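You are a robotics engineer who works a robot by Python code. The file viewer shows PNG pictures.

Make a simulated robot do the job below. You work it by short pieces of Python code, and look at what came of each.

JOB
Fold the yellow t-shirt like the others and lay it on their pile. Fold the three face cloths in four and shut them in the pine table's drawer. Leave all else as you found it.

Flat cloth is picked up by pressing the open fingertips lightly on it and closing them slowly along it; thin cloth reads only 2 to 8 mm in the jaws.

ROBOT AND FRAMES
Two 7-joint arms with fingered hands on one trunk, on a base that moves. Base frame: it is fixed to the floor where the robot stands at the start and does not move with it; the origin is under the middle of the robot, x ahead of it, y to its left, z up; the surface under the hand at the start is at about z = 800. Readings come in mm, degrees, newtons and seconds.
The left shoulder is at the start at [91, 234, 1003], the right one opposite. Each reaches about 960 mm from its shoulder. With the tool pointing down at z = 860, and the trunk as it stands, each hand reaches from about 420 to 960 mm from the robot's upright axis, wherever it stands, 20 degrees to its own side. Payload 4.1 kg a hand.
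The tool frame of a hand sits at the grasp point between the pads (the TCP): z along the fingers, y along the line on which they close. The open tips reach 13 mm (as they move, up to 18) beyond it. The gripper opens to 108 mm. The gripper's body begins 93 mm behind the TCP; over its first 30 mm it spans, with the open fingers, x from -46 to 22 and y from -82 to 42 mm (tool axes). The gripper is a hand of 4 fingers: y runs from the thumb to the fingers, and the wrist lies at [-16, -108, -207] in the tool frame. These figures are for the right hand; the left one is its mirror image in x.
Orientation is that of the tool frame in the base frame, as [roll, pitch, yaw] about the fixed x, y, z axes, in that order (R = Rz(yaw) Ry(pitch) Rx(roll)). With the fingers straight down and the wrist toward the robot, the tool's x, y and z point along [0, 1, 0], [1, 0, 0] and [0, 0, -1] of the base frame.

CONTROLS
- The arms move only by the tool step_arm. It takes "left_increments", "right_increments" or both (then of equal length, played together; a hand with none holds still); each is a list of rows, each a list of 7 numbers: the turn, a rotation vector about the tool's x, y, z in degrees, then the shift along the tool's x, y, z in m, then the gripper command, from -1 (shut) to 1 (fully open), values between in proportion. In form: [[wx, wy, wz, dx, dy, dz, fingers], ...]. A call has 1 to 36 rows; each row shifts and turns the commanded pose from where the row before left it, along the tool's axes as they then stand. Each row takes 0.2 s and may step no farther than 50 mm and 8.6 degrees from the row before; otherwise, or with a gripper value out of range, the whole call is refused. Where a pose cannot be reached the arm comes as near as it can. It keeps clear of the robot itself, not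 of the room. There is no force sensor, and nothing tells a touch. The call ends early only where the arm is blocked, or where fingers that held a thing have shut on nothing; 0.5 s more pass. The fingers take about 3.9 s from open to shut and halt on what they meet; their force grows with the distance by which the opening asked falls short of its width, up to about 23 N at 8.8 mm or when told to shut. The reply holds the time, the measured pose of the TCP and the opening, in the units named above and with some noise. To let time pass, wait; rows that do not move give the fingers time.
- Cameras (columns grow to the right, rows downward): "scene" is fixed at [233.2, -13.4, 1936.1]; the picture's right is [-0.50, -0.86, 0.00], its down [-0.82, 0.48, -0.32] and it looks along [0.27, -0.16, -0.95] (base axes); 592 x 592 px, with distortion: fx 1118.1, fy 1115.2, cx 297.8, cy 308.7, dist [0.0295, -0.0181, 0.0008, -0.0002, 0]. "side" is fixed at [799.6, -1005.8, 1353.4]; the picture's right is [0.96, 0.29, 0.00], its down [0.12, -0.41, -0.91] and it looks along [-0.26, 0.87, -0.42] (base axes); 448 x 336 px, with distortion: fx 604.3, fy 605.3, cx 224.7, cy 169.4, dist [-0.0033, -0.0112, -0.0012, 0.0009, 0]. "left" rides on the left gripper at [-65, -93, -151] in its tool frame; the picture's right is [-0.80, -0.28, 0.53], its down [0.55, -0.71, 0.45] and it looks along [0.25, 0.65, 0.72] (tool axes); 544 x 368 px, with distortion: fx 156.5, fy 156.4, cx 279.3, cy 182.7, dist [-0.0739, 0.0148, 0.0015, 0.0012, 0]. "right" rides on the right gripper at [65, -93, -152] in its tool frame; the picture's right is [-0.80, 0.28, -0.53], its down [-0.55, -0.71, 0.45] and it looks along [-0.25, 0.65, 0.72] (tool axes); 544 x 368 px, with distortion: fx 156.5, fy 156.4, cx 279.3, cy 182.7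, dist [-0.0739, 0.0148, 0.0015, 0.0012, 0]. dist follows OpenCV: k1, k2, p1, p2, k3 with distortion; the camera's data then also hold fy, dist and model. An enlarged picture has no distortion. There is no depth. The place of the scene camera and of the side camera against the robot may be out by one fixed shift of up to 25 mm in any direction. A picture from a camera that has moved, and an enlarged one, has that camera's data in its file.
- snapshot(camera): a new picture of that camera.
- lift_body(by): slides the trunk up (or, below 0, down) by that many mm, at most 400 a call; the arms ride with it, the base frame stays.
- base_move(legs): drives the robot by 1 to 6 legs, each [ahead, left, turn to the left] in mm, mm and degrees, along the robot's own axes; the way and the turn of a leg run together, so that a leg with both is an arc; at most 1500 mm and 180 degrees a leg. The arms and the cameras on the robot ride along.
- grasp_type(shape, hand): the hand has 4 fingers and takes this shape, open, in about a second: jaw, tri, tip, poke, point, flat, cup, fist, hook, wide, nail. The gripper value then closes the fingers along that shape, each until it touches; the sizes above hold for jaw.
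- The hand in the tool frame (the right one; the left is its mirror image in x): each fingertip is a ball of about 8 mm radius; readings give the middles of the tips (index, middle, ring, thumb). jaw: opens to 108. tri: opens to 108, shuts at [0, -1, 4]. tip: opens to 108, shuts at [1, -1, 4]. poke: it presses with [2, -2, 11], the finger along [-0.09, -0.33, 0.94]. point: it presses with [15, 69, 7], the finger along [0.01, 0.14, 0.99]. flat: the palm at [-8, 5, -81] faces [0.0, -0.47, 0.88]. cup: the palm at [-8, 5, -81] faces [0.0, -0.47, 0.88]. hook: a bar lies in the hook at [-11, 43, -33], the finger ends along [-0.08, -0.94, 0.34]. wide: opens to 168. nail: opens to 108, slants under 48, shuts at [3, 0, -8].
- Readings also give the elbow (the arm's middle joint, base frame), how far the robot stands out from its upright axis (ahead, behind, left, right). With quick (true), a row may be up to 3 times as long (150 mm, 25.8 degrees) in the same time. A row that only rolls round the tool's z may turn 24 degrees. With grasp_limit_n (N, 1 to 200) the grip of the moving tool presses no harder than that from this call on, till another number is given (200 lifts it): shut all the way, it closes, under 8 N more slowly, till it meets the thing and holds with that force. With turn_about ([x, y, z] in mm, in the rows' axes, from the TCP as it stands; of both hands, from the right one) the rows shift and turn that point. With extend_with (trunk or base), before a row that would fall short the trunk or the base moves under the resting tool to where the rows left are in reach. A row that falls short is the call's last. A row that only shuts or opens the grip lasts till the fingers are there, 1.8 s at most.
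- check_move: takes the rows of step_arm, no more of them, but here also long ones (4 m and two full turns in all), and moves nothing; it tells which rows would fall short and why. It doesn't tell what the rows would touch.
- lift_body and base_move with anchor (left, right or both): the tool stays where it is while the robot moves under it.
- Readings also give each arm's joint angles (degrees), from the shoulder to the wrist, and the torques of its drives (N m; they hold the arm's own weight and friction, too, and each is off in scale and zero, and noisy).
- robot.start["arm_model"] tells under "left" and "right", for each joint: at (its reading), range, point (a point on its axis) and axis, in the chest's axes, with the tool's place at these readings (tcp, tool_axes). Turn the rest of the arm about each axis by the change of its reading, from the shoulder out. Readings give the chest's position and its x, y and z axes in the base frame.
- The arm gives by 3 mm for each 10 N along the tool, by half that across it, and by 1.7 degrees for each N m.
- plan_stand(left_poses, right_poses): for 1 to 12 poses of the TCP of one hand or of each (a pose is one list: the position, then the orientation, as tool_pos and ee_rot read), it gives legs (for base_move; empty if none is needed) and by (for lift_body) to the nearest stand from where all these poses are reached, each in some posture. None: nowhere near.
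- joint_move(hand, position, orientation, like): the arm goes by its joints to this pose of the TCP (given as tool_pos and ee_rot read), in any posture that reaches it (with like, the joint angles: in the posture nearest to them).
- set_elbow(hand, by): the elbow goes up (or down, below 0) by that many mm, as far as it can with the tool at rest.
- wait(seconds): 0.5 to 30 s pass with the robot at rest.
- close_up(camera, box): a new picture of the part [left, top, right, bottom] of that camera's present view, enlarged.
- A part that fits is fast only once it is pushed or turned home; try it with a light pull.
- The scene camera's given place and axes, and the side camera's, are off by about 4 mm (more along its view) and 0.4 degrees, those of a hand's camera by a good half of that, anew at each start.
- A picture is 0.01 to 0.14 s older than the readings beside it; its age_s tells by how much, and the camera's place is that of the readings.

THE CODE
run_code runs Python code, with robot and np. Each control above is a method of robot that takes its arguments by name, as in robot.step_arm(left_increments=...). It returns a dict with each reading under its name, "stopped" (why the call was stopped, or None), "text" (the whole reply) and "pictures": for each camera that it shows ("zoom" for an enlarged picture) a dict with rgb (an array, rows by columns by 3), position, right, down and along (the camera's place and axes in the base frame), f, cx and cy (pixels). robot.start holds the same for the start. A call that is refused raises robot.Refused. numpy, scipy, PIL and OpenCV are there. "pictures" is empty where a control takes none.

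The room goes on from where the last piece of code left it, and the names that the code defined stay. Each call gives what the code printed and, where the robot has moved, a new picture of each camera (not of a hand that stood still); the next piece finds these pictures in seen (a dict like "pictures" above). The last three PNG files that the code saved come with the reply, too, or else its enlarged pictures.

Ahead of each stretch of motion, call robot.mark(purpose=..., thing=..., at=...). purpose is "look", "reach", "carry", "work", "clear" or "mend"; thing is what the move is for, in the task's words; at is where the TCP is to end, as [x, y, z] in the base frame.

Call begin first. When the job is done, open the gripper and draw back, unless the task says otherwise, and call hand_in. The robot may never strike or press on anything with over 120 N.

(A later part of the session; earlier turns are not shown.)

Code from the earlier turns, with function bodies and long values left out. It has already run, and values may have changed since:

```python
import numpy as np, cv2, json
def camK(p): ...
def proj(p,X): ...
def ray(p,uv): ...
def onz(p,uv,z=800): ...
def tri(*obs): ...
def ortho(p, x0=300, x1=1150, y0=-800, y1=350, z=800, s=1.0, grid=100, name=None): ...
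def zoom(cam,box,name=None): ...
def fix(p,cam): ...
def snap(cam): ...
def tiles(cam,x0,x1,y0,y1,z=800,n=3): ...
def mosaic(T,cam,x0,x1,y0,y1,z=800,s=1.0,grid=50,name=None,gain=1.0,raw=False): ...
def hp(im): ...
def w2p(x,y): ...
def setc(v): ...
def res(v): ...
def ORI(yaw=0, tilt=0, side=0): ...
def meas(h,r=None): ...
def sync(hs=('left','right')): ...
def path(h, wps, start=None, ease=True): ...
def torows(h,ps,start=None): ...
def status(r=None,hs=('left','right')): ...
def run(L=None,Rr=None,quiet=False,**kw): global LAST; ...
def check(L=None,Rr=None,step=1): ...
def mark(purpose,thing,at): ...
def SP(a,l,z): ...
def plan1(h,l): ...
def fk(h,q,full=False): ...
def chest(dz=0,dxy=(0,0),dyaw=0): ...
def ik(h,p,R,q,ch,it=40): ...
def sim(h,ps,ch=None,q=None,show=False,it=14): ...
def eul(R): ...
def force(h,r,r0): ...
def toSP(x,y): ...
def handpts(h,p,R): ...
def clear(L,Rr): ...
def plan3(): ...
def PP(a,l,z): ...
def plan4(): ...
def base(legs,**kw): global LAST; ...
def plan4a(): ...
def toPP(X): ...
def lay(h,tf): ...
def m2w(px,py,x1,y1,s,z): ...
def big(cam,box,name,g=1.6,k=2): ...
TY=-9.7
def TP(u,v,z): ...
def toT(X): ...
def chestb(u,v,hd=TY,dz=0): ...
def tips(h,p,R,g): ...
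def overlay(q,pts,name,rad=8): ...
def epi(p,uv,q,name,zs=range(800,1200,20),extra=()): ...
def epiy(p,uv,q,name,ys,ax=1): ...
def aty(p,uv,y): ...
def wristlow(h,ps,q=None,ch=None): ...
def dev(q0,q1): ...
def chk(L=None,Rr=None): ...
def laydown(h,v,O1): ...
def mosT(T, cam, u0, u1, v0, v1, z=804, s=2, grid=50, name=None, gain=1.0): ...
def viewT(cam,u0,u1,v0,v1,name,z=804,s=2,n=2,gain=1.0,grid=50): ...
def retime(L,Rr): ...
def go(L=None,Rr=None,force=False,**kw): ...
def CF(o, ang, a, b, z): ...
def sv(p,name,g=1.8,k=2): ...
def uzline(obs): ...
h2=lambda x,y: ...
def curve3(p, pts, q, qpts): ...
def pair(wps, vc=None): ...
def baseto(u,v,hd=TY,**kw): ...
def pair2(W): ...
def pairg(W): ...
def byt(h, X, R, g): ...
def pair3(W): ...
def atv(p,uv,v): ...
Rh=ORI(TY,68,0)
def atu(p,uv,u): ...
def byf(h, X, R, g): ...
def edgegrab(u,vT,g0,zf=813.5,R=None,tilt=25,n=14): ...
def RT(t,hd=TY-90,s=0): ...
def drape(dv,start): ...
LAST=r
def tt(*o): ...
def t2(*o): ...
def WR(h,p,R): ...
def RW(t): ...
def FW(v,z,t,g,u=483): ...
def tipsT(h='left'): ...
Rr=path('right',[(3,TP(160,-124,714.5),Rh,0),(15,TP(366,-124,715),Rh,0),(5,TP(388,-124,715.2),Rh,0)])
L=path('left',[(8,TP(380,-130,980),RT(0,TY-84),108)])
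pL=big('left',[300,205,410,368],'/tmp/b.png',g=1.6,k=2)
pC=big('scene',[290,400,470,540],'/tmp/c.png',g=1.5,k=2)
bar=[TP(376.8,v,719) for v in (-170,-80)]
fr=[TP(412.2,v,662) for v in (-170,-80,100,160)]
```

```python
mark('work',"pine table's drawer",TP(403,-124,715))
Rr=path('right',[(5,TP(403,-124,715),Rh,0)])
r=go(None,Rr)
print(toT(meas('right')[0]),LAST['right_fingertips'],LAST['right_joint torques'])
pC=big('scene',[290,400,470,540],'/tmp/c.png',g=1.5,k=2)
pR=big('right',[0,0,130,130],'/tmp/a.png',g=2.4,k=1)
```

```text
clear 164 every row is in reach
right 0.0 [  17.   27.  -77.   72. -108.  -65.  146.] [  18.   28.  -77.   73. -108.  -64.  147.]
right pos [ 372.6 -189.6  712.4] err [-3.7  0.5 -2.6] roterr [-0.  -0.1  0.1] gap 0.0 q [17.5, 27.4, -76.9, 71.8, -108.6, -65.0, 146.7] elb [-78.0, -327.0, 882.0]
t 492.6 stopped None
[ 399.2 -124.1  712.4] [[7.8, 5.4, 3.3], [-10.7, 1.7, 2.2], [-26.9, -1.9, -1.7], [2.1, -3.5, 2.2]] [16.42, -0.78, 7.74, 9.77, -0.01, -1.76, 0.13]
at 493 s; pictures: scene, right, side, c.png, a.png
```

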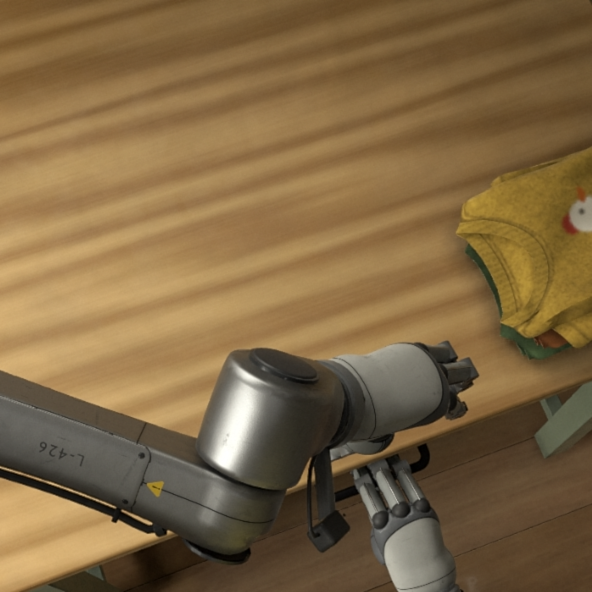

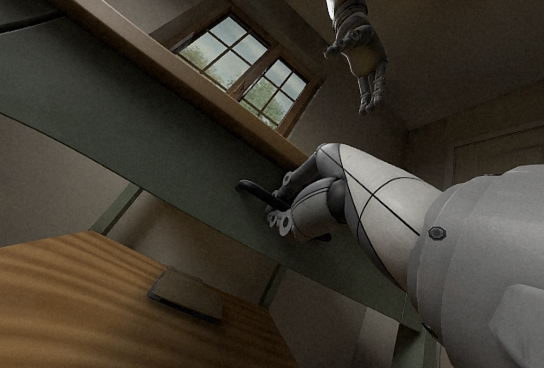

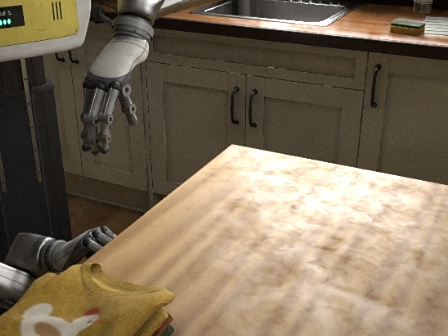

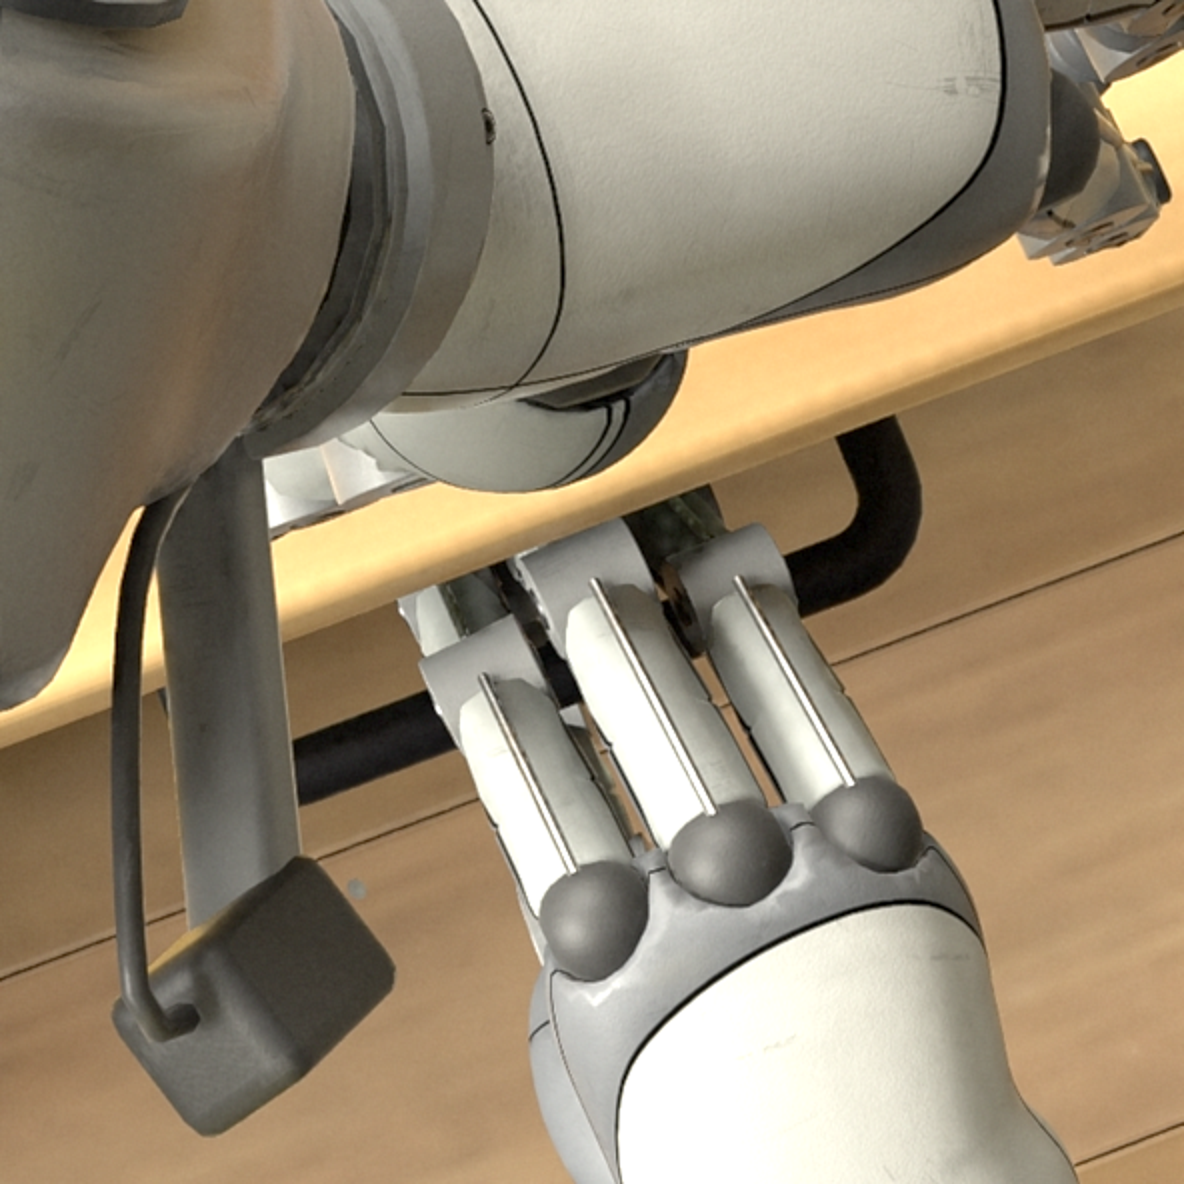

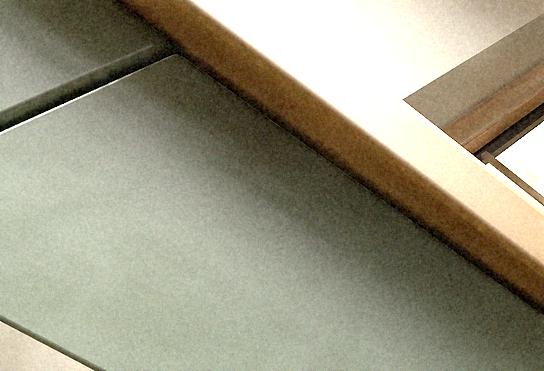

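```python
mark('clear',"pine table's drawer",TP(270,-170,770))
Rr=path('right',[(2,TP(392,-124,714),Rh,11),(5,TP(389,-124,715),Rh,36),(2,TP(376,-124,719),Rh,38),(4,TP(322,-129,741),Rh,50),(10,TP(270,-170,770),ORI(TY,58,0),108)])
r=go(None,Rr)
print(toT(meas('right')[0]))
pC=big('scene',[290,400,470,540],'/tmp/c.png',g=1.5,k=2)
pR=big('right',[0,0,544,368],'/tmp/a.png',g=1.7,k=2)
pS=big('side',[0,230,220,336],'/tmp/b.png',g=1.2,k=2)
```

```text
clear 166 every row is in reach
right 0.0 [   8.   28.  -78.   72. -109.  -67.  133.] [  17.   49.  -77.  103. -100.  -60.  147.]
right pos [ 237.9 -212.2  769.9] err [ 0.4  0.9 -0.1] roterr [0.2 0.1 0.1] gap 106.0 q [7.3, 48.8, -77.6, 103.0, -100.6, -59.4, 133.0] elb [-210.0, -388.0, 945.0]
t 499.5 stopped None
[ 270.3 -169.1  769.9]
at 500 s; pictures: scene, right, side, c.png, a.png, b.png
```

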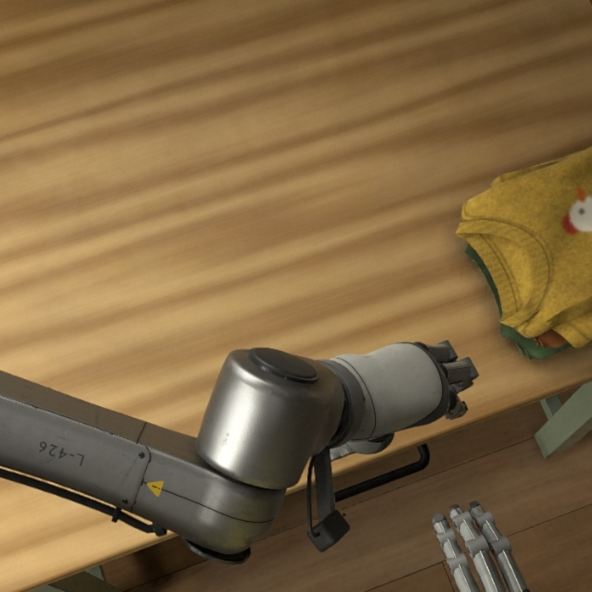

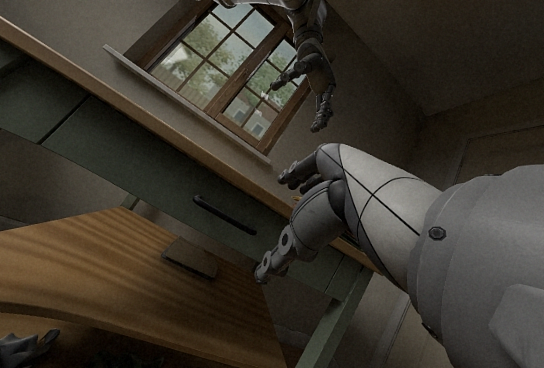

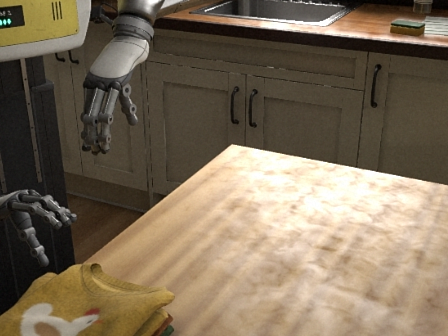

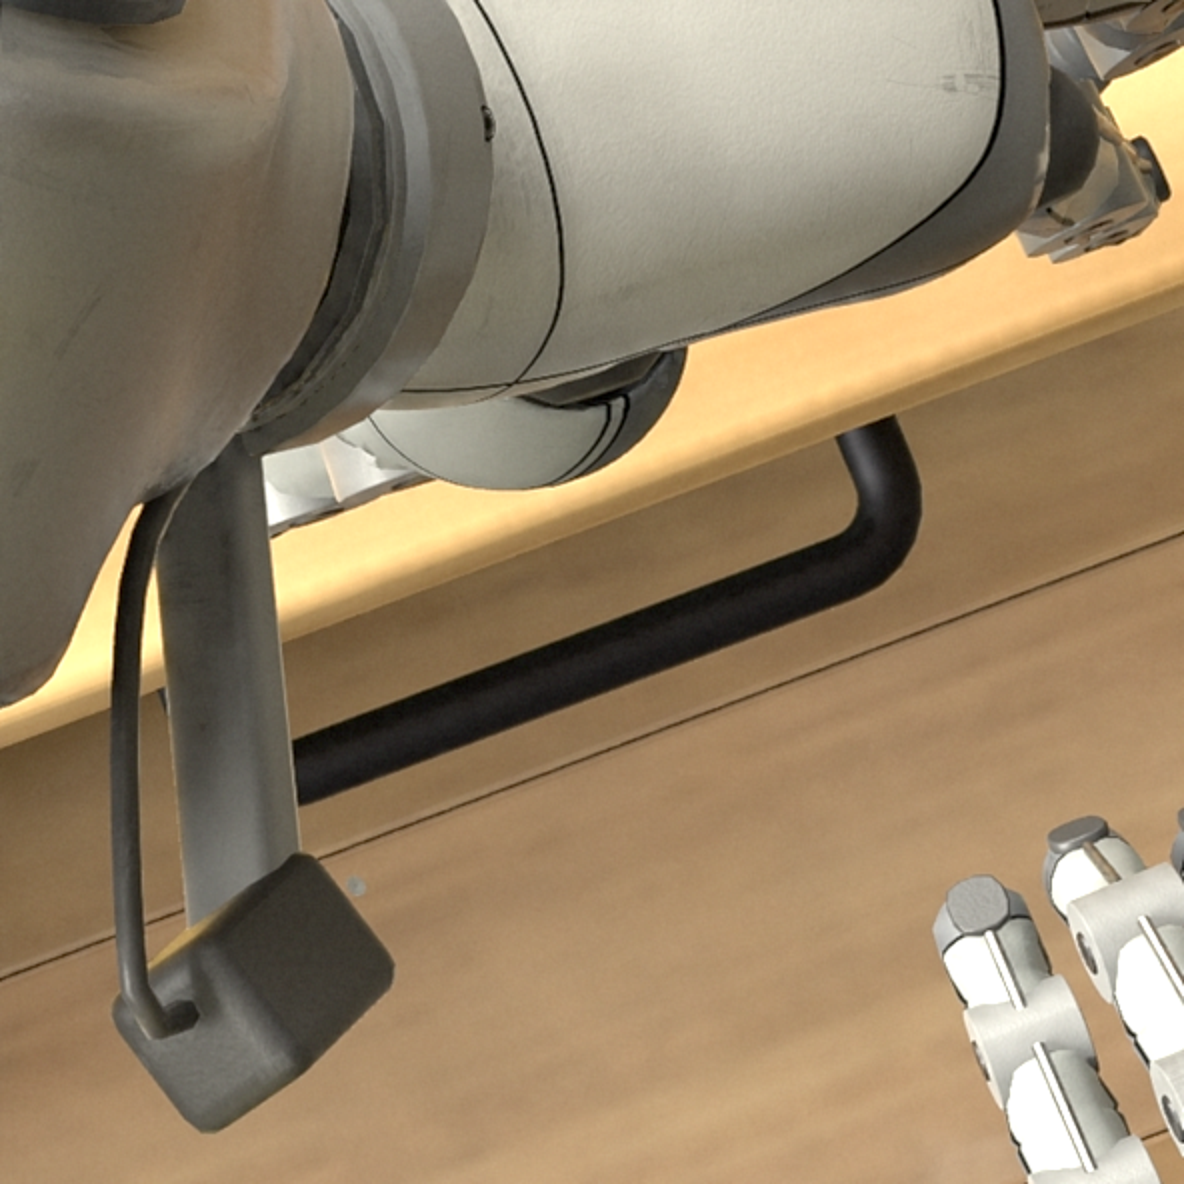

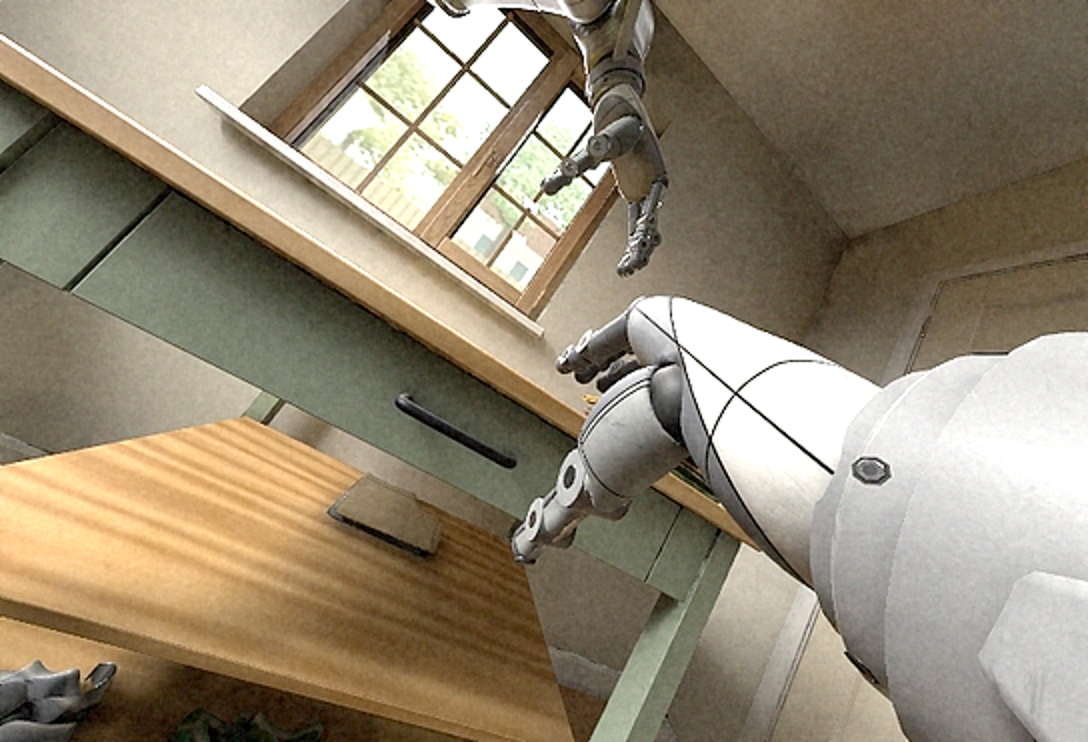

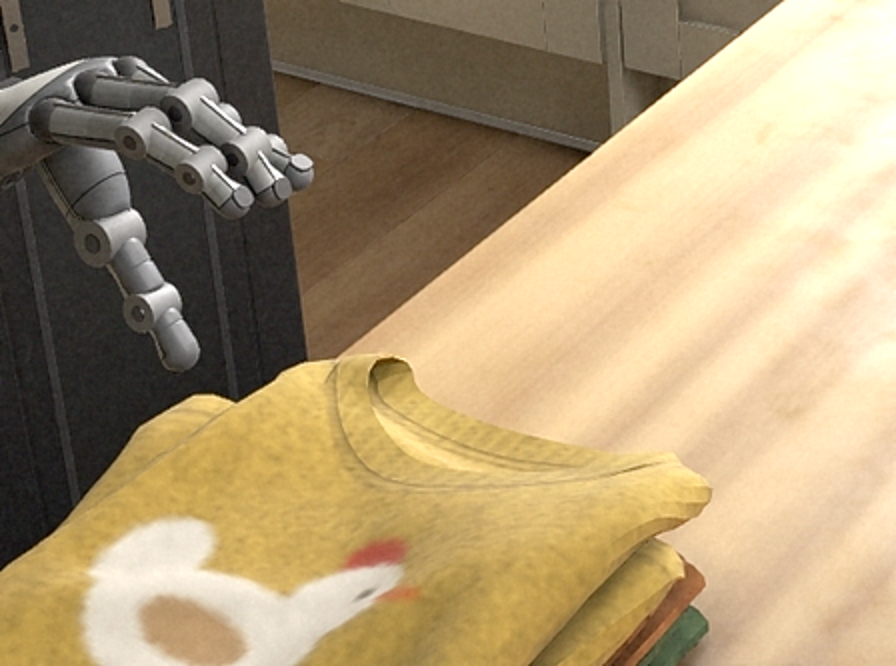

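Request:
hand_in()

```text
Handed in.
```

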